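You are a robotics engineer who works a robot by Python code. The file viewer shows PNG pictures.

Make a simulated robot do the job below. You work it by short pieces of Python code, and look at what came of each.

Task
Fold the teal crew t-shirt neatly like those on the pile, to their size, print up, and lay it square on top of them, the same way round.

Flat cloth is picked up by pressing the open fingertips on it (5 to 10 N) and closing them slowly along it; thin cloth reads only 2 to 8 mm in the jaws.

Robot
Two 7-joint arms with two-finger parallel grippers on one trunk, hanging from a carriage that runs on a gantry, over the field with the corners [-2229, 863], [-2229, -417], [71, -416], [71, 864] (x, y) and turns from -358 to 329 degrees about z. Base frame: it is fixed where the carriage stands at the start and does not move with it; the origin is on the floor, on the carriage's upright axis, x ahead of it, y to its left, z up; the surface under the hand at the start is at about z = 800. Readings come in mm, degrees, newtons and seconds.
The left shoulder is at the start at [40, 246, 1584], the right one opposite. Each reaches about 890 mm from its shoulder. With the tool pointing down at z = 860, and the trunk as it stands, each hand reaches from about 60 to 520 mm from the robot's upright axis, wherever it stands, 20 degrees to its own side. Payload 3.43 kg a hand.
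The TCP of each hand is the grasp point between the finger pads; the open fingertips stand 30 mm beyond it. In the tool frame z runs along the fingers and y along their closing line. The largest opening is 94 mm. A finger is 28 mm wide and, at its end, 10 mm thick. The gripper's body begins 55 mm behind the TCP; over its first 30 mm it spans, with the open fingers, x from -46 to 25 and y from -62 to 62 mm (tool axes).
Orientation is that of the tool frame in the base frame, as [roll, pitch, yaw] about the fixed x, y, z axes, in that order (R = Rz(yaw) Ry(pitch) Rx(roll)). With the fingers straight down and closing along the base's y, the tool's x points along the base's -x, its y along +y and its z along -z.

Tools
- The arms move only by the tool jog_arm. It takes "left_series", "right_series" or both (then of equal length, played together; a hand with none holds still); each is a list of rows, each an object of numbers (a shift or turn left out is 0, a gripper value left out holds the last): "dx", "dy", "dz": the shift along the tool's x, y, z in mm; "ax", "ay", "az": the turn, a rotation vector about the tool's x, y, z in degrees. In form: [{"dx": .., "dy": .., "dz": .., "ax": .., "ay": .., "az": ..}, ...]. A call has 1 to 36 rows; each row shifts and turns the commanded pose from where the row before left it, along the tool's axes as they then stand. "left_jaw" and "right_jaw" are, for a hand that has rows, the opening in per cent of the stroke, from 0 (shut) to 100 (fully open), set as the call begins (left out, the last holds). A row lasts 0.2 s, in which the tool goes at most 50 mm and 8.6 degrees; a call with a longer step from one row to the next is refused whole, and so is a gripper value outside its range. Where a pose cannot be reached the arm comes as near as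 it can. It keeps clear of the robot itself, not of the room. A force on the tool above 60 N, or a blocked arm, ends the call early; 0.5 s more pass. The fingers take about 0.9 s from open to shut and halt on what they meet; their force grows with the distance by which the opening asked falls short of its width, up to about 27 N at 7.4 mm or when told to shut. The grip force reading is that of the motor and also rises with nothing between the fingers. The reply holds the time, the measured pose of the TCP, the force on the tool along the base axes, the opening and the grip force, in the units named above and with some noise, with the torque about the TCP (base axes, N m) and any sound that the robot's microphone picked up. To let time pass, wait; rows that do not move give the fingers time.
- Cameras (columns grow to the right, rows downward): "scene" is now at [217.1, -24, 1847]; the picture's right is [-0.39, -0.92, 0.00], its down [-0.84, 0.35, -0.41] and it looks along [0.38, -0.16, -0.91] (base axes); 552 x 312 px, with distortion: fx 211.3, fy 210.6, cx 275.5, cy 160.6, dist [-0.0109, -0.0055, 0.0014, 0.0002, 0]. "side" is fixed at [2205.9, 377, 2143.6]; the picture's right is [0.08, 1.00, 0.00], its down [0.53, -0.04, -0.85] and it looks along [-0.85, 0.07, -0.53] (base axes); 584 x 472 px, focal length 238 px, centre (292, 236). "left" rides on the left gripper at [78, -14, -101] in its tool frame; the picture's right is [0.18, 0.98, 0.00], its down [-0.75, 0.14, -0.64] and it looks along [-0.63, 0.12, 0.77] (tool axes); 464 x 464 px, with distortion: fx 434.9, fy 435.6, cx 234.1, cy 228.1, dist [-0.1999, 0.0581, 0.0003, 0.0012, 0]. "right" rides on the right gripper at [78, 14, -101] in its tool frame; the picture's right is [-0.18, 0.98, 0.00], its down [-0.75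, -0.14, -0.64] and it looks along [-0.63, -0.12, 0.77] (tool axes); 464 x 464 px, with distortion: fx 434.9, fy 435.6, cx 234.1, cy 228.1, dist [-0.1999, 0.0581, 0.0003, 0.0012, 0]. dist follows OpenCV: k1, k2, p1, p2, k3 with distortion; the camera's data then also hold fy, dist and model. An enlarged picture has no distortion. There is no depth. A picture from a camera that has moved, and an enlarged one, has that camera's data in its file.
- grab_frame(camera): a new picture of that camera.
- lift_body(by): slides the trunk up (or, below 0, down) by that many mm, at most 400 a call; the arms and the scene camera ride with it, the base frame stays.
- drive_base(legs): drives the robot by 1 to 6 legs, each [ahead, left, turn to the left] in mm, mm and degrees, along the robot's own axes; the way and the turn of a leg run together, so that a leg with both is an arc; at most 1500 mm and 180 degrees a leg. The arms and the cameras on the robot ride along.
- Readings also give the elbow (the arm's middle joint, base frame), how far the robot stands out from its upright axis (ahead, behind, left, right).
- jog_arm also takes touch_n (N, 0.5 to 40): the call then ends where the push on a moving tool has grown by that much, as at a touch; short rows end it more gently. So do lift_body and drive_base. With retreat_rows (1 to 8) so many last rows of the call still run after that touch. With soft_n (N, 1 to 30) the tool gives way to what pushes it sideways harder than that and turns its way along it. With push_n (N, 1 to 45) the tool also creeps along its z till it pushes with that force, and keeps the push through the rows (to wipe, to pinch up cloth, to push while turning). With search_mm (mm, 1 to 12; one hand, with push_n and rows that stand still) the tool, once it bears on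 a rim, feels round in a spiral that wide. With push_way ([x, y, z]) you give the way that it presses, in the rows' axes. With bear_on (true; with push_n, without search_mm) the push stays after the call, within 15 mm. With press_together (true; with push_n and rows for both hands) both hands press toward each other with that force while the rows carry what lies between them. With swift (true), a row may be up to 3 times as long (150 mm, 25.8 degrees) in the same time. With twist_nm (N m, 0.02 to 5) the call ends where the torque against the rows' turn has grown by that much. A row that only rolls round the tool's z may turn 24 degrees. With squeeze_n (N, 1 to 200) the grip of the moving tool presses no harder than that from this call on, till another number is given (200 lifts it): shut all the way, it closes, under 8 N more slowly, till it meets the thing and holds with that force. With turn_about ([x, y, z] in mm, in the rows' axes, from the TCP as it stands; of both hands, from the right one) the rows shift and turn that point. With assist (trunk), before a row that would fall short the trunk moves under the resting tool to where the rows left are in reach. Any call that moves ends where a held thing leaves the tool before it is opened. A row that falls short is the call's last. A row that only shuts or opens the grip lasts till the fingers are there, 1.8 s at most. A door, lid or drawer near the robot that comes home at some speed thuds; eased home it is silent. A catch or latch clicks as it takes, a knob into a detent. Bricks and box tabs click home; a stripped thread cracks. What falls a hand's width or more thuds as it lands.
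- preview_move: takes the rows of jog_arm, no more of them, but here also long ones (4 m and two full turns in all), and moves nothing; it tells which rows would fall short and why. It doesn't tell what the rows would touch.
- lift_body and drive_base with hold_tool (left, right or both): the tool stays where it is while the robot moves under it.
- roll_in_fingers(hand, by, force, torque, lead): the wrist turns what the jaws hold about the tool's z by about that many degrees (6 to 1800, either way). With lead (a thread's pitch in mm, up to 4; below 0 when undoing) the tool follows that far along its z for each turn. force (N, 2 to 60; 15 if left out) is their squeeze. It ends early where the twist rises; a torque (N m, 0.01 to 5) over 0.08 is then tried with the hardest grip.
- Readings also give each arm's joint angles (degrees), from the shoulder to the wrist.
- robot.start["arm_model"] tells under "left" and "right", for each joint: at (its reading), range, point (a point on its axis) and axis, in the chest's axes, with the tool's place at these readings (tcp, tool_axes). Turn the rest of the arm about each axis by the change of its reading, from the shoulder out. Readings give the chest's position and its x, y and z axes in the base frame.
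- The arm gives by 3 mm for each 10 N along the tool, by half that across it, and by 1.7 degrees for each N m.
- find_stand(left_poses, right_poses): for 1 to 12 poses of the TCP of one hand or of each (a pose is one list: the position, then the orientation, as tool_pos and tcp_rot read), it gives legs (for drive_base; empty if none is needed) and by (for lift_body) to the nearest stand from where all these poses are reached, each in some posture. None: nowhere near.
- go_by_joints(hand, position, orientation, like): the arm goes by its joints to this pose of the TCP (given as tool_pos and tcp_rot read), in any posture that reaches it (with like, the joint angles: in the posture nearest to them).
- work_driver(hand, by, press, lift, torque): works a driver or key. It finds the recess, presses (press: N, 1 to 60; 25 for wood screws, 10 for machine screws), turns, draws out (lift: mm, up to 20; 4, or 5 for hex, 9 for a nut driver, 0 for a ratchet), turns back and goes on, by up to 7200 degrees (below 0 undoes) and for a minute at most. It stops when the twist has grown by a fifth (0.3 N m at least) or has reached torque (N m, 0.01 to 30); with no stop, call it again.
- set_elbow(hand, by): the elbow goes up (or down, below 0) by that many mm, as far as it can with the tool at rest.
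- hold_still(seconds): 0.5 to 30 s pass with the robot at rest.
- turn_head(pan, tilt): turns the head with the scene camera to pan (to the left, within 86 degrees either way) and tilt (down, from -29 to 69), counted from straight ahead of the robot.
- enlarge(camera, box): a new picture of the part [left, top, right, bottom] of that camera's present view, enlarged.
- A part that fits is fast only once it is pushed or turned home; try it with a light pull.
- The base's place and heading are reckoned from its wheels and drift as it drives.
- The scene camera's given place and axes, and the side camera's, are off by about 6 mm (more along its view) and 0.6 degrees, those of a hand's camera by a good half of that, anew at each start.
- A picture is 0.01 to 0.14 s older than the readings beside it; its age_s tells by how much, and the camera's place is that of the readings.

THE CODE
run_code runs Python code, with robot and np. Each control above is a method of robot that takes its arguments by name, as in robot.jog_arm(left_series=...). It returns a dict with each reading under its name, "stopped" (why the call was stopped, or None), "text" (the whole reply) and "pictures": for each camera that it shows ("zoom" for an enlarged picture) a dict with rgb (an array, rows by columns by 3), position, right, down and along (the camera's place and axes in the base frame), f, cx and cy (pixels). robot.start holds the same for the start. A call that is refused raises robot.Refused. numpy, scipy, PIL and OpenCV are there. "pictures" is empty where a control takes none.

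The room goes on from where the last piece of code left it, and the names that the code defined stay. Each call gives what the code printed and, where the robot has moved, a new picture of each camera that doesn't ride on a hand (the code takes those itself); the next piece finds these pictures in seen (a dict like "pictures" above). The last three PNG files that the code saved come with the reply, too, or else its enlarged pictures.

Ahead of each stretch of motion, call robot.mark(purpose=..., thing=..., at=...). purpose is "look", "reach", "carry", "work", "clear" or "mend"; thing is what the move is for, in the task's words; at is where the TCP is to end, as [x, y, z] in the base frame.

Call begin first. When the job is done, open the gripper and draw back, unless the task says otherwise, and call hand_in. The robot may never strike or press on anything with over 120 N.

Request:
begin()

```text
The code runs in /workdir/runs/start0.
clock: 0.0
left_tool_pos: [462.6, 16.3, 1142.0]
left_tcp_rot: [180.0, 0.1, 180.0]
left_ft_force: [0.0, 0.0, 0.0]
left_wrist_torque: [0.0, 0.0, 0.0]
left_grip_width: 94.0
left_grasp_force: 0.0
left_joint angles: [15.4, -6.0, -31.6, 88.9, 11.5, -105.3, 20.9]
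left_elbow: [154.0, 194.0, 1268.0]
right_tool_pos: [445.4, -370.1, 1088.0]
right_tcp_rot: [180.0, 0.0, 179.9]
right_ft_force: [0.0, 0.0, 0.0]
right_wrist_torque: [0.0, 0.0, 0.0]
right_grip_width: 94.0
right_grasp_force: 0.1
right_joint angles: [5.1, 1.5, 17.0, 94.1, -0.1, -99.4, -17.0]
right_elbow: [100.0, -264.0, 1250.0]
trunk travel left (down, up): [-737.0, 44.0]
robot x, y, heading: [2.7, -1.8, 0.3]
stands out: [510.0, 90.0, 310.0, 430.0]
chest position: [0.0, -0.0, 1584.3]
chest axes: [[1.0, 0.0, 0.0], [0.0, 1.0, 0.0], [0.0, 0.0, 1.0]]
head pan, tilt: [-22.8, 65.9]
at 0 s; pictures: scene, side
```

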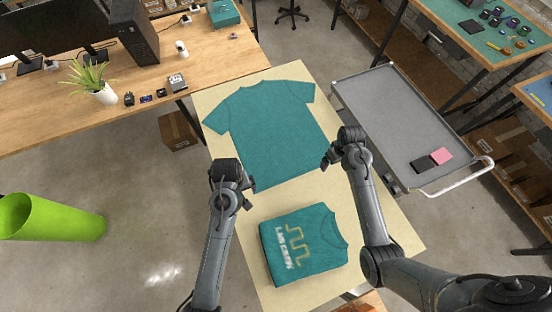

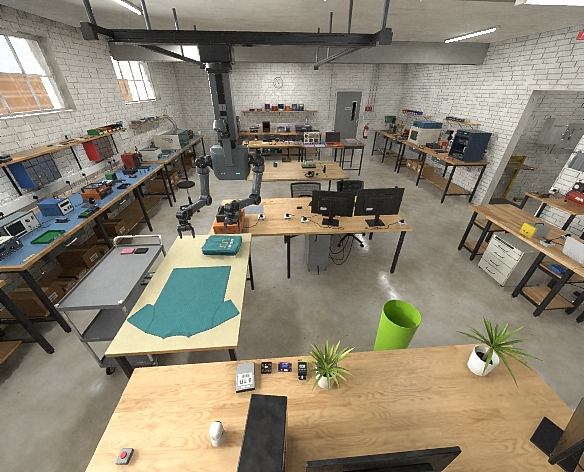

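```python
import numpy as np, cv2, json
from PIL import Image
print(robot.start.keys())
for k,v in robot.start.items():
    if k not in ('pictures','text'): print(k,v)
for k,v in robot.start['pictures'].items():
    print(k,{a:b for a,b in v.items() if a!='rgb'})
r=robot.enlarge(camera='scene',box=[180,40,380,210])
z1=r['pictures']['zoom']; print({a:b for a,b in z1.items() if a!='rgb'}, z1['rgb'].shape)
Image.fromarray(z1['rgb']).save('z1.png')
r=robot.enlarge(camera='scene',box=[240,185,370,305])
z2=r['pictures']['zoom']; print({a:b for a,b in z2.items() if a!='rgb'}, z2['rgb'].shape)
Image.fromarray(z2['rgb']).save('z2.png')
r=robot.enlarge(camera='side',box=[95,215,275,365])
z3=r['pictures']['zoom']; print({a:b for a,b in z3.items() if a!='rgb'}, z3['rgb'].shape)
Image.fromarray(z3['rgb']).save('z3.png')
```

```text
dict_keys(['stopped', 'text', 'clock', 'left_tool_pos', 'left_tcp_rot', 'left_ft_force', 'left_wrist_torque', 'left_grip_width', 'left_grasp_force', 'left_joint angles', 'left_elbow', 'right_tool_pos', 'right_tcp_rot', 'right_ft_force', 'right_wrist_torque', 'right_grip_width', 'right_grasp_force', 'right_joint angles', 'right_elbow', 'trunk travel left (down, up)', 'robot x, y, heading', 'stands out', 'chest position', 'chest axes', 'head pan, tilt', 'pictures', 'arm_model'])
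stopped None
clock 0.0
left_tool_pos [462.6, 16.3, 1142.0]
left_tcp_rot [180.0, 0.1, 180.0]
left_ft_force [0.0, 0.0, 0.0]
left_wrist_torque [0.0, 0.0, 0.0]
left_grip_width 94.0
left_grasp_force 0.0
left_joint angles [15.4, -6.0, -31.6, 88.9, 11.5, -105.3, 20.9]
left_elbow [154.0, 194.0, 1268.0]
right_tool_pos [445.4, -370.1, 1088.0]
right_tcp_rot [180.0, 0.0, 179.9]
right_ft_force [0.0, 0.0, 0.0]
right_wrist_torque [0.0, 0.0, 0.0]
right_grip_width 94.0
right_grasp_force 0.1
right_joint angles [5.1, 1.5, 17.0, 94.1, -0.1, -99.4, -17.0]
right_elbow [100.0, -264.0, 1250.0]
trunk travel left (down, up) [-737.0, 44.0]
robot x, y, heading [2.7, -1.8, 0.3]
stands out [510.0, 90.0, 310.0, 430.0]
chest position [0.0, -0.0, 1584.3]
chest axes [[1.0, 0.0, 0.0], [0.0, 1.0, 0.0], [0.0, 0.0, 1.0]]
head pan, tilt [-22.8, 65.9]
arm_model {'left': {'at': [15.35, -6.01, -31.62, 88.86, 11.47, -105.26, 20.88], 'range': [[-66.0, 170.0], [-23.0, 147.0], [-147.0, 147.0], [2.0, 144.0], [-84.0, 84.0], [-115.0, 115.0], [-172.0, 172.0]], 'point': [[40.0, 173.2, 0.0], [40.0, 246.2, 0.0], [66.8, 235.5, -97.5], [154.4, 194.4, -316.2], [391.9, 43.3, -273.0], [462.3, 16.4, -252.3], [462.4, 16.3, -307.3]], 'axis': [[0.0, -1.0, 0.0], [0.9643, 0.0, 0.2648], [-0.2633, 0.1047, 0.959], [-0.5292, -0.8468, -0.0528], [-0.2472, 0.0943, 0.9644], [-0.3572, -0.934, -0.0002], [-0.0015, 0.0004, 1.0]], 'slides': [False, False, False, False, False, False, False], 'tcp': [462.6, 16.3, -442.3], 'tool_axes': [[-1.0, 0.0009, -0.0015], [0.0009, 1.0, -0.0004], [0.0015, -0.0004, -1.0]]}, 'right': {'at': [5.1, 1.5, 17.0, 94.09, -0.06, -99.41, -16.95], 'range': [[-66.0, 170.0], [-23.0, 147.0], [-147.0, 147.0], [2.0, 144.0], [-84.0, 84.0], [-115.0, 115.0], [-172.0, 172.0]], 'point': [[40.0, -173.2, 0.0], [40.0, -246.2, 0.0], [49.0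, -248.8, -101.2], [99.9, -264.2, -334.4], [371.7, -347.7, -319.1], [445.4, -370.2, -306.3], [445.4, -370.2, -361.3]], 'axis': [[0.0, -1.0, 0.0], [-0.996, 0.0, -0.0888], [0.0888, -0.0262, -0.9957], [-0.2935, -0.956, -0.001], [0.1564, -0.047, -0.9866], [-0.2925, -0.9563, -0.0008], [0.0, 0.0009, -1.0]], 'slides': [False, False, False, False, False, False, False], 'tcp': [445.4, -370.1, -496.3], 'tool_axes': [[-1.0, 0.0009, 0.0], [0.0009, 1.0, 0.0009], [0.0, 0.0009, -1.0]]}}
scene {'position': array([ 217.1,  -24. , 1847. ]), 'right': array([-0.3877, -0.9218,  0.    ]), 'down': array([-0.8414,  0.3539, -0.4085]), 'along': array([ 0.3765, -0.1584, -0.9128]), 'f': 211.3, 'cx': 275.5, 'cy': 160.6, 'fy': 210.6, 'dist': array([-0.0109, -0.0055,  0.0014,  0.0002,  0.    ]), 'model': 'radial', 'age_s': 0.028}
right {'position': array([ 368.8, -355.5, 1187.7]), 'right': array([1.850e-01, 9.827e-01, 2.000e-04]), 'down': array([ 0.7547, -0.1422,  0.6404]), 'along': array([ 0.6293, -0.1183, -0.7681]), 'f': 434.9, 'cx': 234.1, 'cy': 228.1, 'fy': 435.6, 'dist': array([-0.1999,  0.0581,  0.0003,  0.0012,  0.    ]), 'model': 'radial', 'age_s': 0.017}
left {'position': array([3.8610e+02, 1.0000e+00, 1.2437e+03]), 'right': array([-1.834e-01,  9.831e-01, -4.000e-04]), 'down': array([0.754 , 0.1409, 0.6416]), 'along': array([ 0.6308,  0.1174, -0.767 ]), 'f': 434.9, 'cx': 234.1, 'cy': 228.1, 'fy': 435.6, 'dist': array([-0.1999,  0.0581,  0.0003,  0.0012,  0.    ]), 'model': 'radial', 'age_s': 0.016}
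side {'position': array([2205.9,  377. , 2143.6]), 'right': array([0.0775, 0.997 , 0.    ]), 'down': array([ 0.5267, -0.0409, -0.8491]), 'along': array([-0.8465,  0.0658, -0.5283]), 'f': 238.4, 'cx': 292.0, 'cy': 236.0, 'age_s': 0.029}
{'position': array([ 217.1,  -24. , 1847. ]), 'right': array([-0.3877, -0.9218,  0.    ]), 'down': array([-0.8414,  0.3539, -0.4085]), 'along': array([ 0.3765, -0.1584, -0.9128]), 'f': 386.4, 'cx': 267.6, 'cy': 223.7, 'age_s': 0.028} (315, 552, 3)
{'position': array([ 217.1,  -24. , 1847. ]), 'right': array([-0.3877, -0.9218,  0.    ]), 'down': array([-0.8414,  0.3539, -0.4085]), 'along': array([ 0.3765, -0.1584, -0.9128]), 'f': 547.7, 'cx': 198.7, 'cy': -63.6, 'age_s': 0.028} (315, 552, 3)
{'position': array([2205.9,  377. , 2143.6]), 'right': array([0.0775, 0.997 , 0.    ]), 'down': array([ 0.5267, -0.0409, -0.8491]), 'along': array([-0.8465,  0.0658, -0.5283]), 'f': 750.3, 'cx': 628.7, 'cy': 66.1, 'age_s': 0.029} (472, 584, 3)
at 0 s; pictures: z1.png, z2.png, z3.png
```

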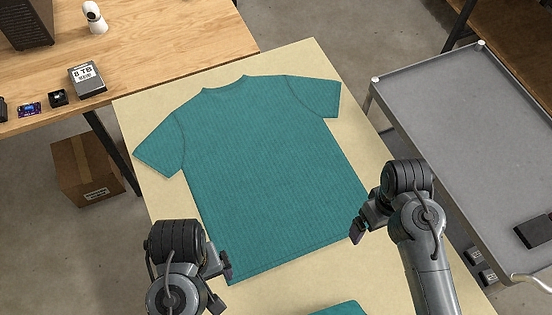

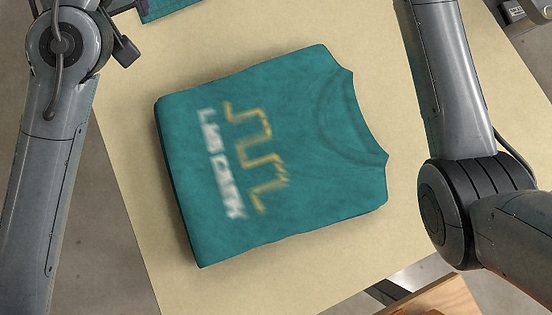

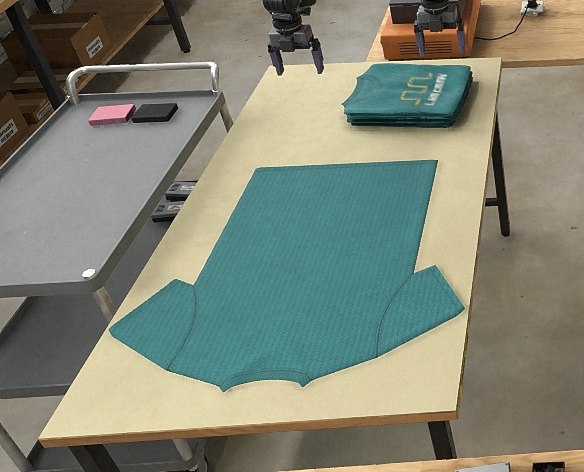

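```python
def proj(c,P):
    P=np.asarray(P,float); d=P-c['position']
    x=d@c['right']; y=d@c['down']; z=d@c['along']
    x=x/z; y=y/z
    if 'dist' in c and c.get('dist') is not None:
        k1,k2,p1,p2,k3=c['dist']; r2=x*x+y*y
        s=1+k1*r2+k2*r2*r2+k3*r2**3
        x,y=x*s+2*p1*x*y+p2*(r2+2*x*x), y*s+p1*(r2+2*y*y)+2*p2*x*y
    return np.stack([c['f']*x+c['cx'], c.get('fy',c['f'])*y+c['cy']],-1)
def ray(c,uv):
    uv=np.asarray(uv,float).reshape(-1,2)
    K=np.array([[c['f'],0,c['cx']],[0,c.get('fy',c['f']),c['cy']],[0,0,1]])
    D=np.array(c['dist']) if c.get('dist') is not None else np.zeros(5)
    n=cv2.undistortPoints(uv.reshape(-1,1,2),K,D).reshape(-1,2)
    return n[:,:1]*c['right']+n[:,1:]*c['down']+c['along']
def bp(c,uv,z=800):
    d=ray(c,uv); t=(z-c['position'][2])/d[:,2]
    return c['position']+d*t[:,None]
def tri(c1,uv1,c2,uv2):
    d1=ray(c1,uv1)[0]; d2=ray(c2,uv2)[0]
    A=np.stack([d1,-d2],1); t=np.linalg.lstsq(A,c2['position']-c1['position'],rcond=None)[0]
    a=c1['position']+t[0]*d1; b=c2['position']+t[1]*d2
    return (a+b)/2, np.linalg.norm(a-b)
def ortho(c,xr,yr,z=800,s=1.0,grid=100,name=None):
    # picture: up = +x, left = +y
    xs=np.arange(xr[1],xr[0],-1/s); ys=np.arange(yr[1],yr[0],-1/s)
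    X,Y=np.meshgrid(xs,ys,indexing='ij')
    P=np.stack([X,Y,np.full_like(X,z)],-1)
    uv=proj(c,P).astype(np.float32)
    im=cv2.remap(c['rgb'],uv[...,0],uv[...,1],cv2.INTER_CUBIC)
    im[((P-c['position'])@c['along'])<=0]=0
    im=np.ascontiguousarray(im)
    if grid:
        ov=im.copy()
        for x in range(int(np.ceil(xr[0]/grid))*grid,int(xr[1])+1,grid):
            r=int(round((xr[1]-x)*s)); cv2.line(ov,(0,r),(im.shape[1],r),(255,255,255),1)
        for y in range(int(np.ceil(yr[0]/grid))*grid,int(yr[1])+1,grid):
            q=int(round((yr[1]-y)*s)); cv2.line(ov,(q,0),(q,im.shape[0]),(255,255,255),1)
        im=cv2.addWeighted(im,0.7,ov,0.3,0)
        for x in range(int(np.ceil(xr[0]/grid))*grid,int(xr[1])+1,grid):
            r=int(round((xr[1]-x)*s)); cv2.putText(im,str(x),(2,r-2),cv2.FONT_HERSHEY_SIMPLEX,0.4,(255,0,0),1)
        for y in range(int(np.ceil(yr[0]/grid))*grid,int(yr[1])+1,grid):
            q=int(round((yr[1]-y)*s)); cv2.putText(im,str(y),(q+2,12),cv2.FONT_HERSHEY_SIMPLEX,0.4,(255,0,0),1)
    if name: Image.fromarray(im).save(name)
    return im
def zoom(cam,box):
    return robot.enlarge(camera=cam,box=[int(b) for b in box])['pictures']['zoom']
zs=zoom('scene',[150,40,450,312])
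ortho(zs,(-100,1400),(-700,300),s=0.7,name='o1.png')
ortho(z3,(-100,1400),(-700,300),s=0.7,name='o2.png')
p=robot.start['pictures']
Image.fromarray(np.hstack([p['left']['rgb'],p['right']['rgb']])).save('h.png')
```

```text
at 0 s; pictures: o1.png, o2.png, h.png
```

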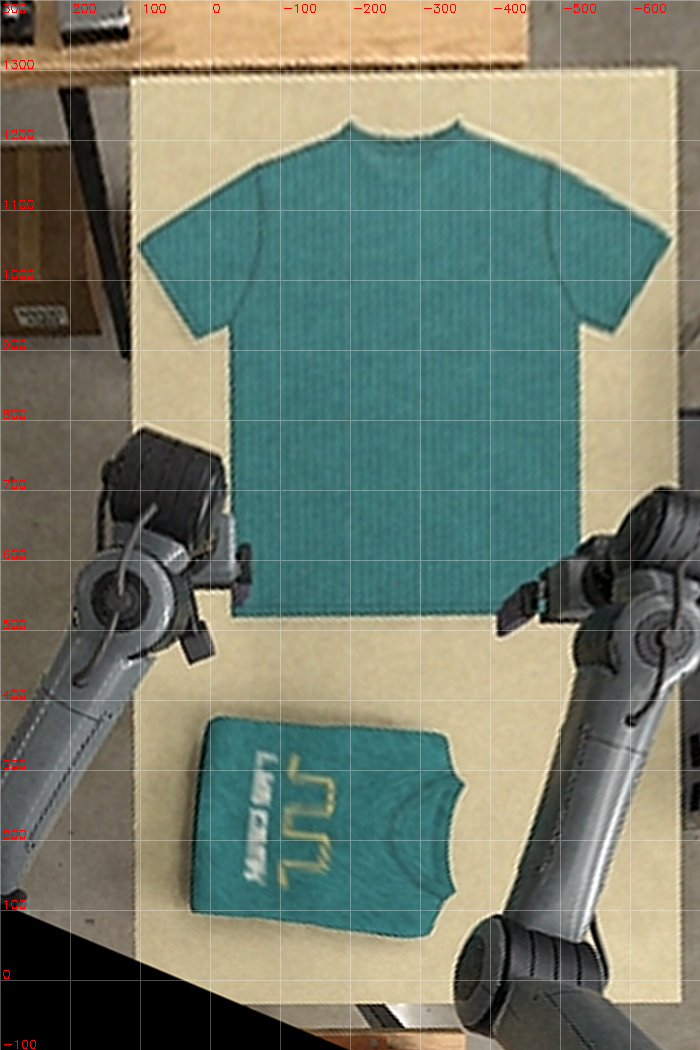

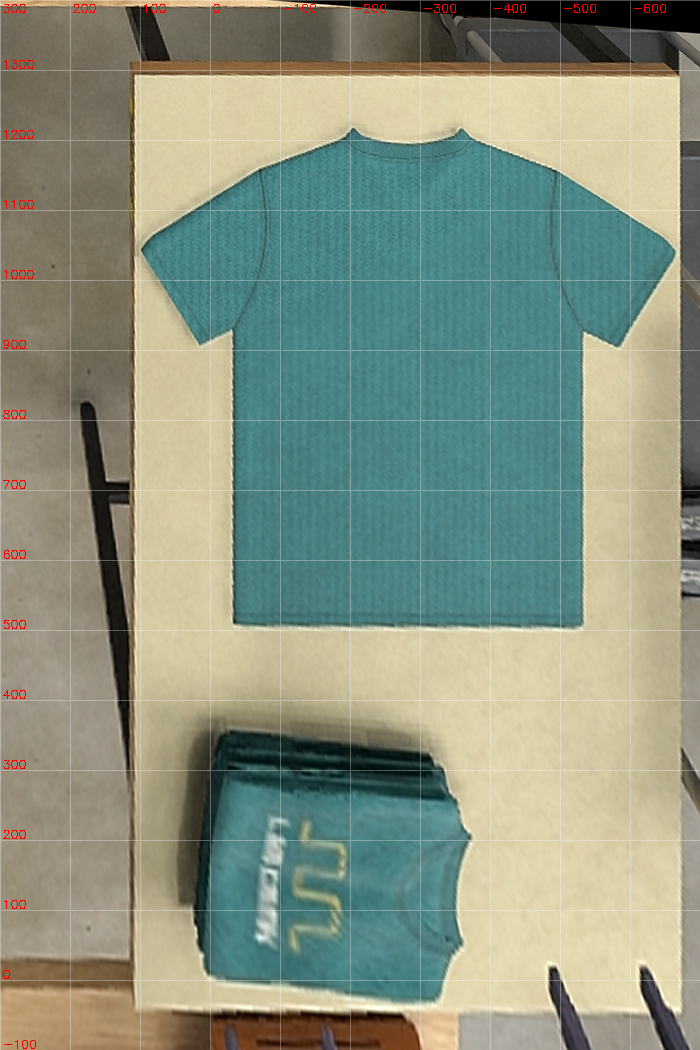

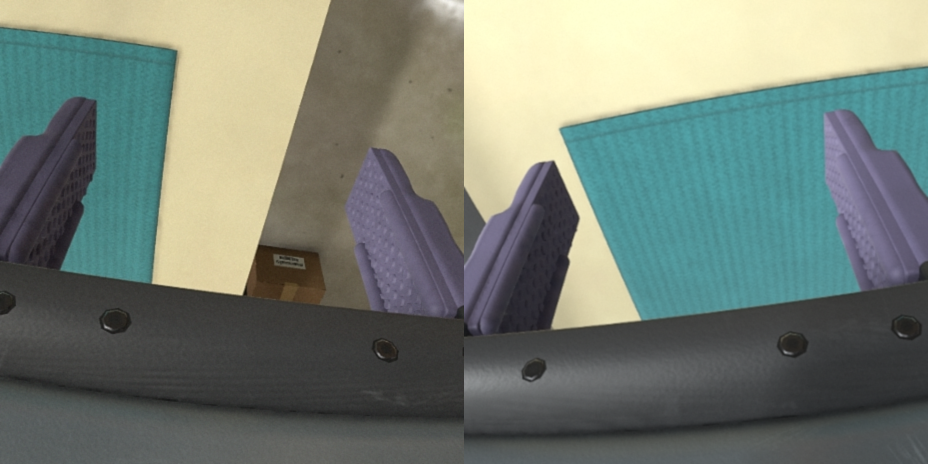

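```python
a=zoom('side',[190,228,252,262]); Image.fromarray(cv2.resize(a['rgb'],None,fx=2,fy=2,interpolation=cv2.INTER_CUBIC)).save('a.png')
b=zoom('scene',[245,195,365,295]); Image.fromarray(cv2.resize(b['rgb'],None,fx=2,fy=2,interpolation=cv2.INTER_CUBIC)).save('b.png')
c=zoom('side',[160,90,290,260]); Image.fromarray(cv2.resize(c['rgb'],None,fx=2,fy=2,interpolation=cv2.INTER_CUBIC)).save('c.png')
for q in (a,b,c): print(q['f'],q['cx'],q['cy'],q['rgb'].shape)
```

```text
2246.0 960.8 151.2 (472, 584, 3)
658.0 183.3 -107.6 (315, 552, 3)
662.0 478.0 405.4 (472, 584, 3)
at 0 s; pictures: a.png, b.png, c.png
```

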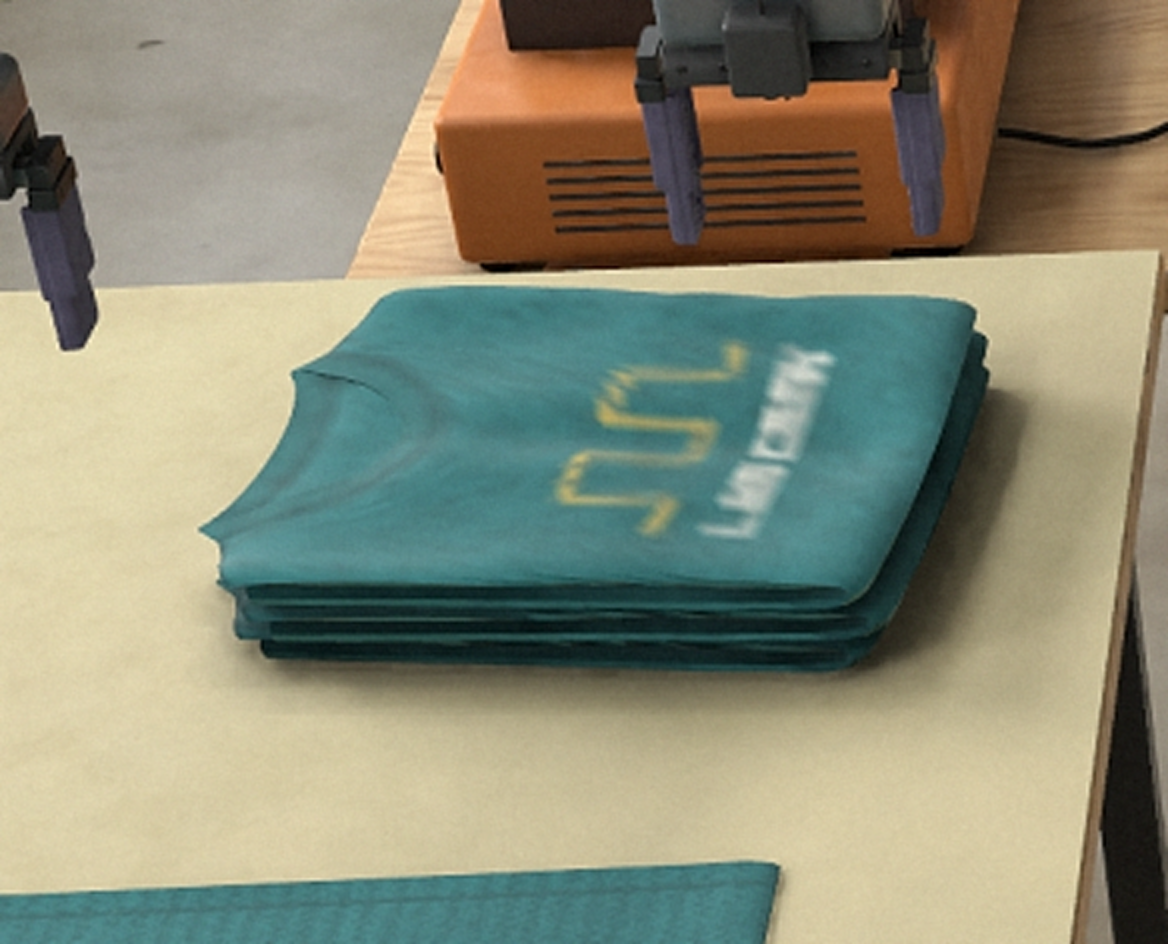

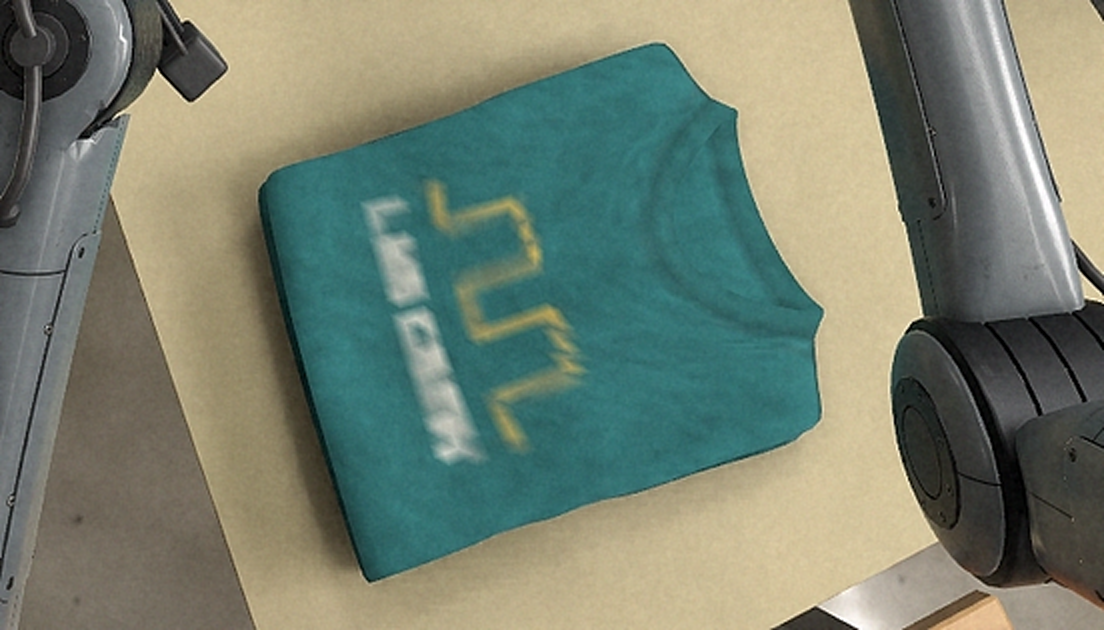

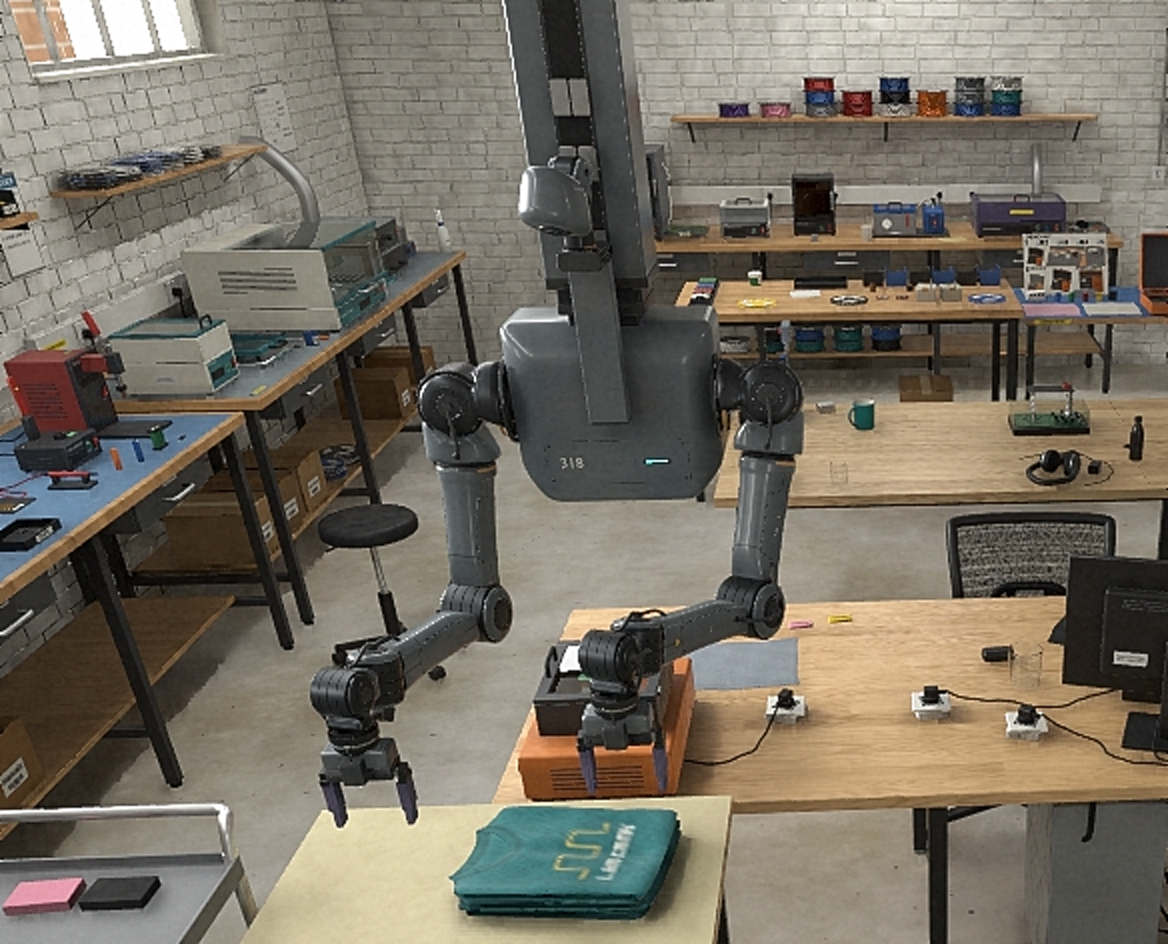

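```python
h=lambda u,v:((u+.5)/2-.5,(v+.5)/2-.5)
for n,ua,ub in [('tipA',(295,374),(823,311)),('tipB',(200,529),(737,110)),('printend1',(735,372),(513,441)),('L',(703,535),(365,205))]:
    print(n,tri(a,h(*ua),b,h(*ub)))
print('hemL',bp(p['left'],(177,50)),'hemR',bp(p['right'],(560-464,128)))
print('hemL side',bp(a,h(780,866)), 'tablecorner side',bp(a,h(1160,251)))
print('hemL scene',bp(z1,(227,287)),bp(z2,(142,25)))
print(tri(p['left'],(177,50),a,h(780,866)))
print(tri(p['left'],(177,50),z2,(142,25)))
print('side hem R',bp(z3,(256,168)),tri(p['right'],(96,128),z3,(256,168)))
print('pile bottom side',bp(a,[h(265,657),h(850,672),h(990,380)]))
ortho(b,(0,450),(-420,100),z=855,s=2,grid=50,name='o1.png');
ortho(a,(0,450),(-420,100),z=855,s=2,grid=50,name='o2.png');
```

```text
tipA (array([ 129.39455287, -334.77220858,  845.39661955]), np.float64(4.519680683042195))
tipB (array([ 275.95762425, -348.02634716,  846.95522361]), np.float64(3.344532507624429))
printend1 (array([139.89839452, -99.96205396, 841.37754615]), np.float64(0.10982982994127159))
L (array([322.02416331, -75.98011845, 861.64229466]), np.float64(21.117836826069844))
hemL [[529.20177493 -31.83441436 800.        ]] hemR [[ 532.82270336 -527.03377207  800.        ]]
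hemL side [[512.10225903 -31.14825955 800.        ]] tablecorner side [[-37.53939626 110.41082861 800.        ]]
hemL scene [[515.68547077 -27.81339532 800.        ]] [[517.1461661  -30.12045466 800.        ]]
(array([525.49185326, -29.50470772, 810.62994674]), np.float64(3.1128649260862185))
(array([496.56543352, -27.45238049, 887.30188485]), np.float64(9.567921882617828))
side hem R [[ 507.73344559 -531.09243418  800.        ]] (array([ 526.61999525, -520.74467936,  814.85268206]), np.float64(0.5208909191420061))
pile bottom side [[ 324.31080633 -311.95703726  800.        ]
 [ 359.85686953  -17.30198315  800.        ]
 [  93.40545359   26.09356047  800.        ]]
at 0 s; pictures: o1.png, o2.png
```

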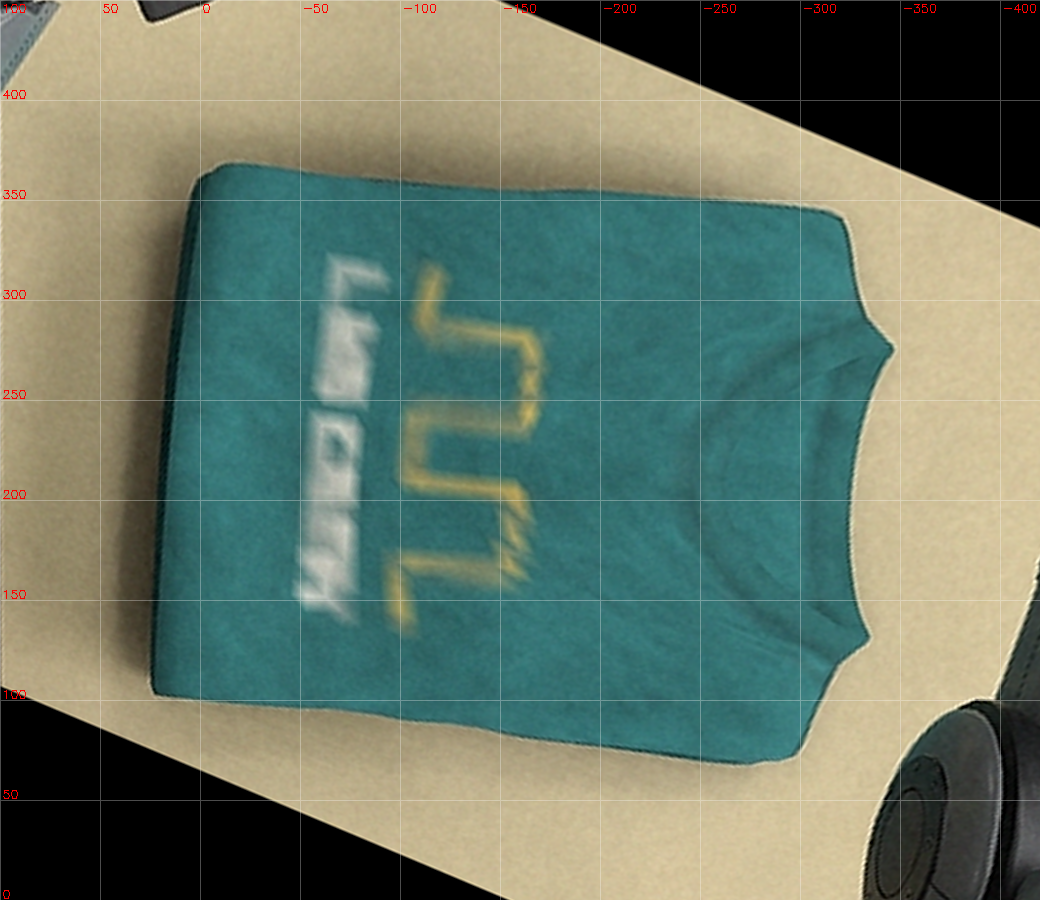

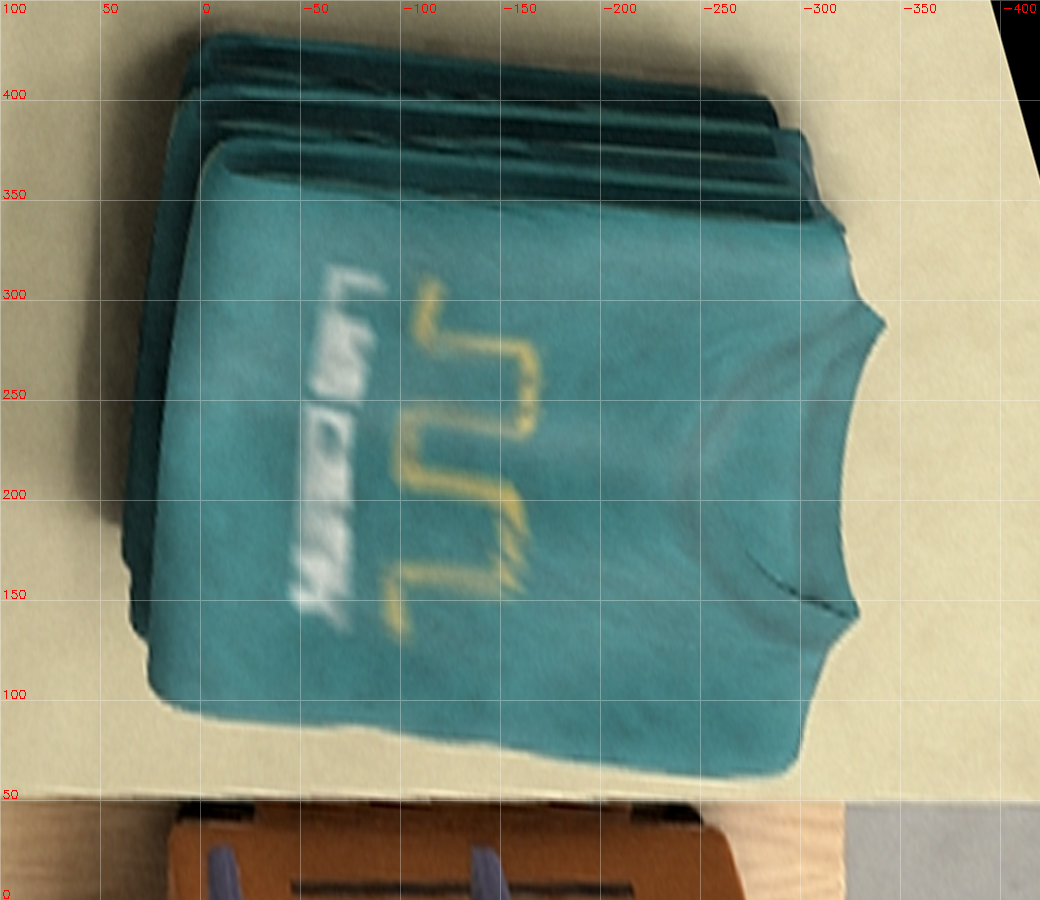

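```python
def save2(im,name,s=2): Image.fromarray(cv2.resize(im,None,fx=s,fy=s,interpolation=cv2.INTER_CUBIC)).save(name)
a1=zoom('side',[150,305,245,345]); save2(a1['rgb'],'a.png')
a2=zoom('right',[60,80,260,280]); save2(a2['rgb'],'b.png')
a3=zoom('side',[200,190,270,245]); save2(a3['rgb'],'c.png')
print(a3['f'],a3['cx'],a3['cy'])
```

```text
1989.3 767.5 390.3
at 0 s; pictures: a.png, b.png, c.png
```

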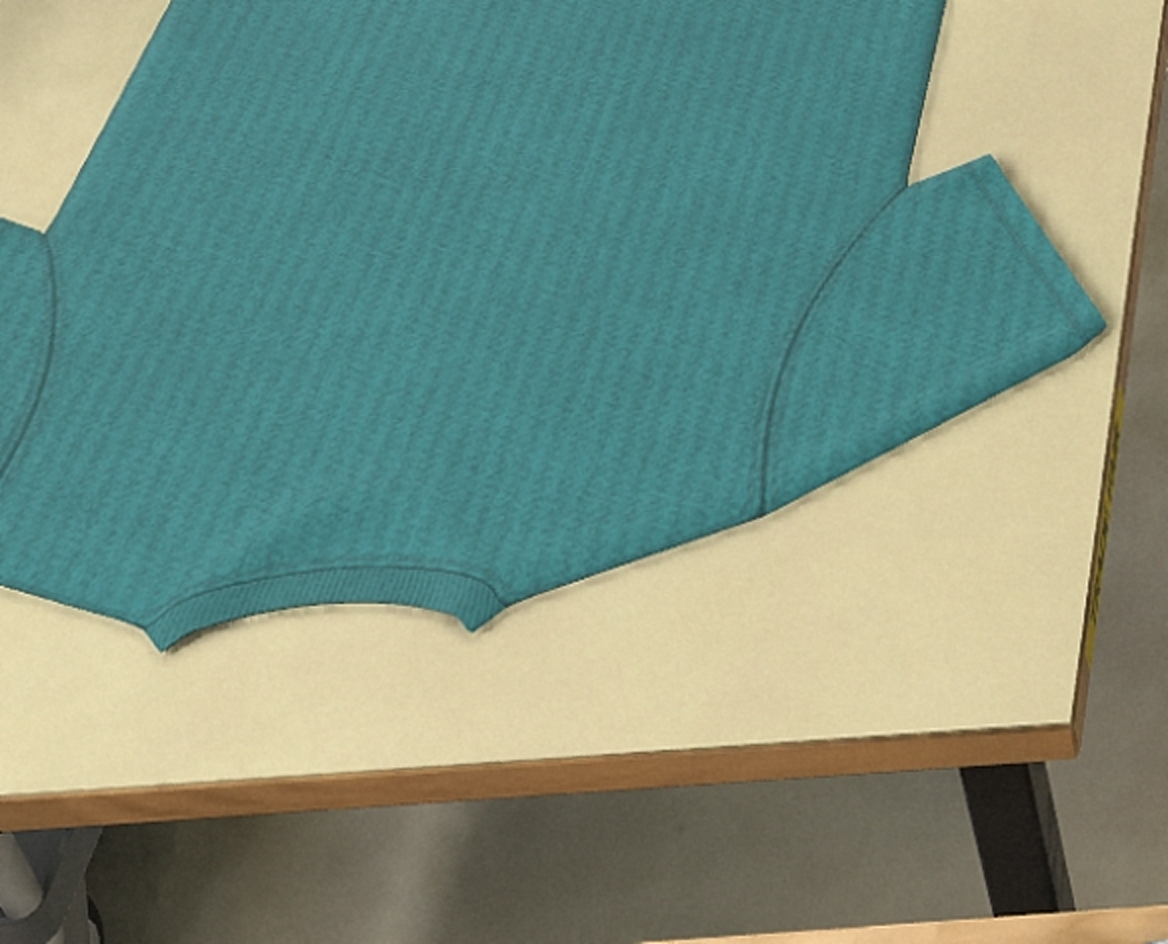

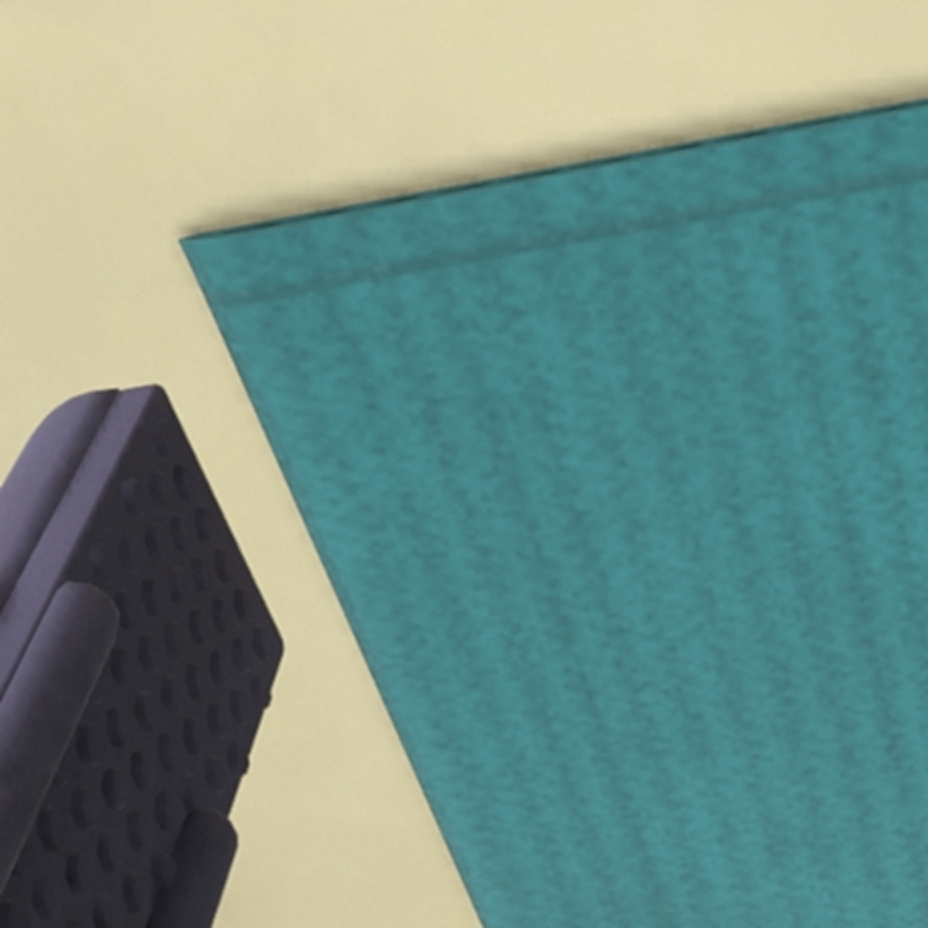

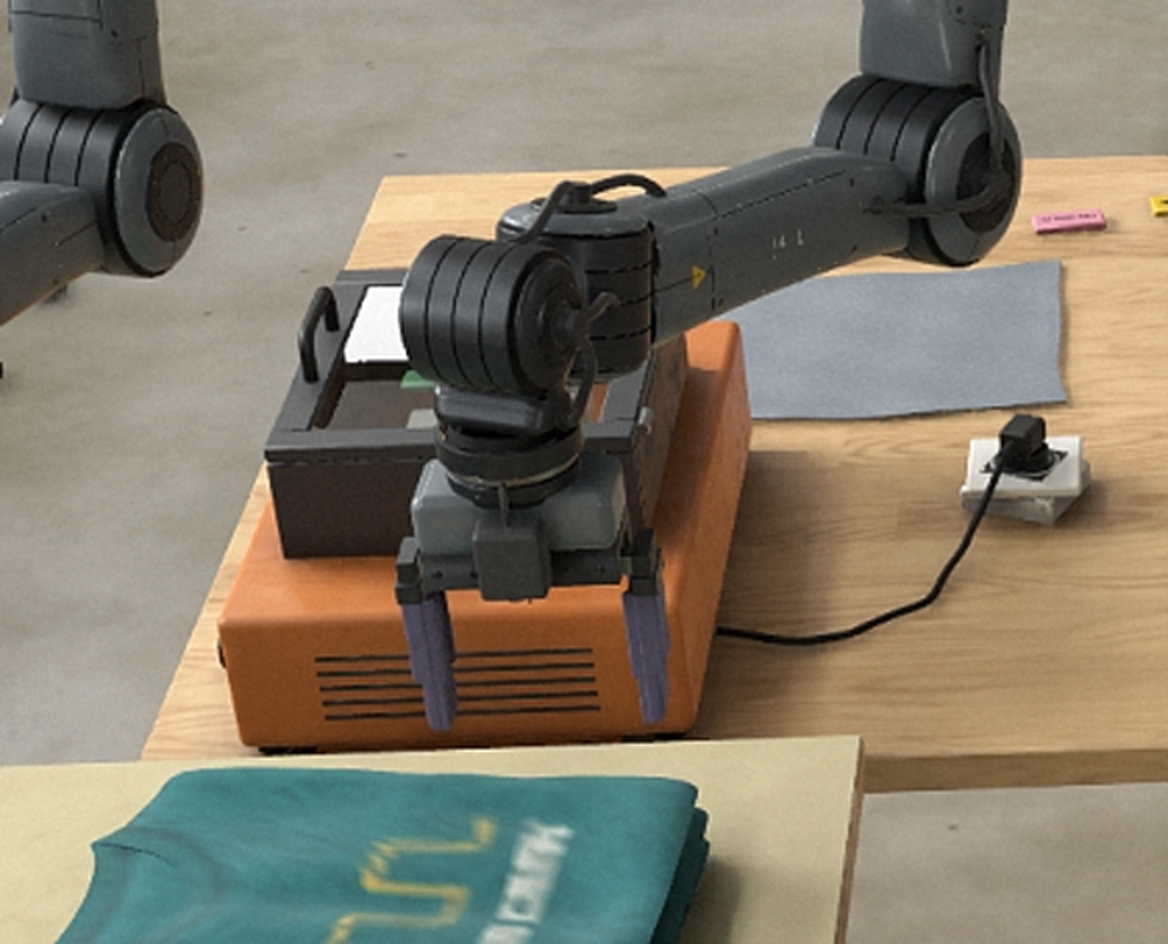

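```python
from scipy.spatial.transform import Rotation as Rot, Slerp
from scipy.optimize import least_squares
AM=robot.start['arm_model']
def rodr(a,t):
    K=np.array([[0,-a[2],a[1]],[a[2],0,-a[0]],[-a[1],a[0],0]]); return np.eye(3)+np.sin(t)*K+(1-np.cos(t))*K@K
MD={}
for s in ('left','right'):
    m=AM[s]; ax=np.array(m['axis']); ax/=np.linalg.norm(ax,axis=1)[:,None]
    MD[s]=dict(at=np.array(m['at']),rg=np.array(m['range']),pt=np.array(m['point']),ax=ax,tcp=np.array(m['tcp']),R=Rot.from_matrix(np.array(m['tool_axes']).T).as_matrix())
def fk(s,q):
    m=MD[s]; R=np.eye(3); t=np.zeros(3); pts=[]; axs=[]
    for i in range(7):
        pts.append(R@m['pt'][i]+t); axs.append(R@m['ax'][i])
        Ri=rodr(m['ax'][i],np.radians(q[i]-m['at'][i])); ti=m['pt'][i]-Ri@m['pt'][i]
        t=R@ti+t; R=R@Ri
    return R@m['tcp']+t,R@m['R'],np.array(pts),np.array(axs)
def Rz(d): return Rot.from_euler('z',d,degrees=True).as_matrix()
def Rx(d): return Rot.from_euler('x',d,degrees=True).as_matrix()
def Ry(d): return Rot.from_euler('y',d,degrees=True).as_matrix()
R0=np.diag([-1.,1,-1])
def ori(yaw=0,tilt=0,roll=0):
    # tilt: fingers point forward (about closing axis); roll: fingers point to +y (about base x)
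    return Rx(roll)@Rz(yaw)@Ry(-tilt)@R0
def ik(s,P,R,st,q0,it=60,mg=3):
    # st=(x,y,z,heading)
    C=Rz(st[3]); p=C.T@(np.asarray(P,float)-np.array(st[:3])); Rc=C.T@R
    m=MD[s]; lo=m['rg'][:,0]+mg; hi=m['rg'][:,1]-mg; q=np.clip(np.array(q0,float),lo,hi)
    for k in range(it):
        t,Rt,pts,axs=fk(s,q)
        e=np.r_[p-t,200*Rot.from_matrix(Rc@Rt.T).as_rotvec()]
        if np.linalg.norm(e)<0.3: break
        J=np.vstack([np.cross(axs,t-pts).T,200*axs.T])
        w=np.ones(7)
        for _ in range(3):
            Jw=J*w; dq=w*(Jw.T@np.linalg.solve(Jw@Jw.T+100*np.eye(6),e)); dq=np.degrees(dq)
            bad=((q<=lo+1e-6)&(dq<0))|((q>=hi-1e-6)&(dq>0))
            if not (bad&(w>0)).any(): break
            w[bad]=0
        n=np.abs(dq).max()
        if n>12: dq*=12/n
        q=np.clip(q+dq,lo,hi)
    t,Rt,pts,axs=fk(s,q)
    W=(C@np.vstack([pts,t]).T).T+np.array(st[:3])
    return q,np.linalg.norm(e),W
print(ori(0,30)[:,2],ori(0,0,30)[:,2])
for s in ('left','right'):
    for el in (2,20,40,60):
        q=MD[s]['at'].copy(); q[3]=el; q[4]=0
        t,R,pts,_=fk(s,q); print(s,el,np.linalg.norm(pts[5]-pts[1]))
    print(fk(s,np.zeros(7))[2].round(0),fk(s,np.zeros(7))[3].round(2),fk(s,np.zeros(7))[0].round(0))
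print(robot.find_stand(left_poses=[[1030,60,830,180,0,180]],right_poses=[[560,-60,830,180,0,180]])['text'])
print(robot.find_stand(left_poses=[[900,60,830,180,0,180],[900,-350,830,180,0,180]],right_poses=[[420,-60,830,180,0,180],[420,-230,830,180,0,180]])['text'])
print(robot.find_stand(left_poses=[[1160,-150,830,180,0,180]])['text'])
```

```text
[ 0.5        0.        -0.8660254] [ 0.         0.5       -0.8660254]
left 2 700.9879594901591
left 20 700.2387293020158
left 40 679.2200147961873
left 60 637.5876917497063
[[  40.  173.    0.]
 [  40.  246.    0.]
 [  40.  246. -102.]
 [  71.  246. -339.]
 [  40.  246. -622.]
 [  40.  246. -700.]
 [  40.  246. -755.]] [[ 0. -1.  0.]
 [ 1.  0.  0.]
 [-0. -0.  1.]
 [-0. -1.  0.]
 [ 1. -0.  0.]
 [-0. -1.  0.]
 [-0.  0.  1.]] [  40.  246. -890.]
right 2 700.8715972514955
right 20 700.1390691542854
right 40 679.1416663706127
right 60 637.5329132446984
[[  40. -173.    0.]
 [  40. -246.    0.]
 [  40. -246. -102.]
 [  71. -246. -339.]
 [  40. -246. -622.]
 [  40. -246. -700.]
 [  40. -246. -755.]] [[ 0. -1.  0.]
 [-1.  0.  0.]
 [-0. -0. -1.]
 [-0. -1.  0.]
 [-1.  0.  0.]
 [-0. -1.  0.]
 [-0.  0. -1.]] [  40. -246. -890.]
legs: None
by: None
legs: None
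by: None
legs: None
by: None
at 0 s; pictures: scene, side
```

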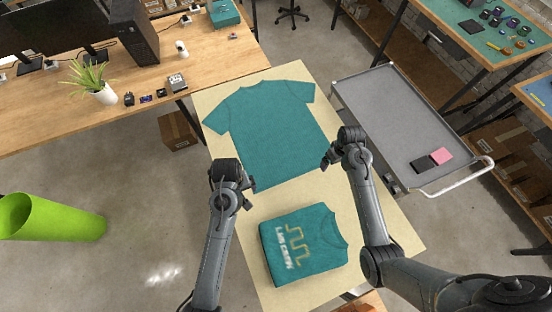

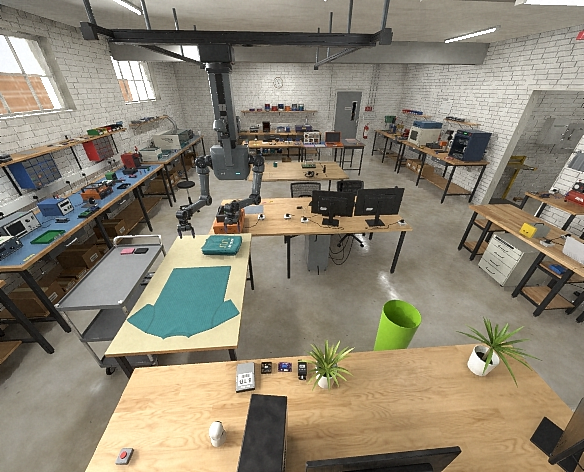

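```python
def segd(a,b,c,d,n=8):
    s=np.linspace(0,1,n)[:,None]; A=a+(b-a)*s; B=c+(d-c)*s
    return np.linalg.norm(A[:,None]-B[None],axis=2).min()
def caps(W): return [(W[1],W[3],48),(W[3],W[4],45),(W[4],W[5],50),(W[5],W[7]+(W[5]-W[7])*0.35,60)]
def armarm(W1,W2): return min(segd(a,b,c,d)-r-r2 for a,b,r in caps(W1) for c,d,r2 in caps(W2))
def chestd(W,st):
    C=Rz(st[3]); Wc=(W-np.array(st[:3]))@C; best=1e9
    for a,b,r in [(Wc[2],Wc[3],42),(Wc[3],Wc[4],42),(Wc[4],Wc[5],50),(Wc[5],Wc[7],55)]:
        Pp=a+(b-a)*np.linspace(0,1,8)[:,None]
        d=np.maximum(np.abs(Pp-[0,0,-15])-[90,165,145],0); best=min(best,np.linalg.norm(d,axis=1).min()-r)
    return best
def foldpath(p0,yf,n=8,hk=0.7,zend=12):
    d=p0[1]-yf; out=[]
    for t in np.linspace(0,1,n+1):
        out.append(np.array([p0[0],yf+d*np.cos(np.pi*t)*0+d*(1-2*t),803+hk*abs(d)*np.sin(np.pi*t)+zend*t]))
    return out
def tip2tcp(tip,R): return np.asarray(tip,float)-30*R[:,2]
QS={'left':np.array([50,10,-20,60,0,-100,0.]),'right':np.array([50,10,20,60,0,-100,0.])}
def evalpath(st,paths,verbose=False):
    q={s:QS[s].copy() for s in paths}; n=len(next(iter(paths.values()))); err=0; aa=1e9; ch=1e9; ez=1e9; el=1e9
    for i in range(n):
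        Ws={}
        for s in paths:
            P,R=paths[s][i]; q[s],e,W=ik(s,P,R,st,q[s]); err=max(err,e); Ws[s]=W; ch=min(ch,chestd(W,st)); ez=min(ez,W[3][2]); el=min(el,q[s][3])
            if verbose: print(i,s,q[s].round(0),round(e,1),W[3].round(0))
        if len(Ws)==2: aa=min(aa,armarm(Ws['left'],Ws['right']))
        if err>40 and not verbose: break
    return err,aa,ch,ez,el
import time
t0=time.time()
res=[]
for hd in (-10,-20,-30,-40):
  for yc in (-330,-260,-190,-120):
    for z in (1150,1250):
      for tilt in (15,30):
        st=(71,yc,z,hd)
        S=[(tip2tcp(p,ori(0,tilt)),ori(0,tilt)) for p in foldpath([885,50],-143,4)]
        H=[(tip2tcp(p,ori(0,0)),ori(0,0)) for p in foldpath([415,-60],-143,4)]
        r=evalpath(st,{'left':S,'right':H})
        if r[0]<15: print(st,tilt,np.round(r,0))
print(time.time()-t0)
```

```text
2.52555513381958
at 0 s; pictures: none, as the robot has not moved
```

```python
for st,tilt in [((71,-260,1200,-25),30),((71,-330,1200,-35),30)]:
    S=[(tip2tcp(p,ori(0,tilt)),ori(0,tilt)) for p in foldpath([885,50],-143,4)]
    H=[(tip2tcp(p,ori(0,0)),ori(0,0)) for p in foldpath([415,-60],-143,4)]
    print(st,np.round(evalpath(st,{'left':S,'right':H},True)))
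```

```text
0 left [ 31.  15.  36.  70.  -2. -75. -13.] 0.2 [427. -35. 938.]
0 right [ 12. -20. -77.  89.  11. -98.  42.] 75.0 [ 129. -399.  901.]
1 left [ 35.  15.  21.  81.   5. -88.  -5.] 0.0 [442. -54. 950.]
1 right [  18.  -20.  -77.   94.   26. -109.   30.] 60.3 [ 157. -412.  910.]
2 left [ 40.  14.   6.  80.   9. -93.   4.] 0.0 [461. -74. 969.]
2 right [  20.  -20.  -73.   95.   26. -112.   27.] 44.7 [ 167. -417.  913.]
3 left [ 43.  10.  -5.  72.  13. -87.  12.] 0.0 [ 462. -106.  976.]
3 right [  13.  -20.  -63.   96.    5. -112.   35.] 32.0 [ 141. -408.  903.]
4 left [ 48.   3. -13.  50.  15. -70.  20.] 0.1 [ 460. -160.  994.]
4 right [  12.  -16.  -59.   96.    5. -112.   31.] 18.6 [ 128. -425.  892.]
(71, -260, 1200, -25) [ 75. -19. -27. 892.  50.]
0 left [ 27.  22.  60.  72.  -3. -77. -26.] 0.1 [ 458. -117.  937.]
0 right [  7. -20. -83.  88. -14. -84.  63.] 128.2 [  82. -461.  895.]
1 left [ 28.  20.  44.  87.   3. -91. -17.] 0.1 [ 460. -137.  937.]
1 right [  9. -20. -84.  94.  10. -95.  41.] 116.3 [  86. -464.  896.]
2 left [ 30.  20.  29.  91.   8. -97.  -7.] 0.0 [ 468. -147.  943.]
2 right [  11.  -20.  -82.   98.   10. -101.   39.] 100.8 [  97. -472.  899.]
3 left [ 30.  18.  15.  88.  11. -92.   3.] 0.0 [ 461. -163.  937.]
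3 right [  12.  -20.  -78.   96.   10. -105.   35.] 75.7 [ 101. -475.  900.]
4 left [ 31.  14.   3.  74.  15. -79.  12.] 0.0 [ 452. -193.  933.]
4 right [  12.  -20.  -74.   92.   10. -107.   31.] 45.6 [ 104. -477.  900.]
(71, -330, 1200, -35) [128. -27. -27. 895.  72.]
at 0 s; pictures: none, as the robot has not moved
```

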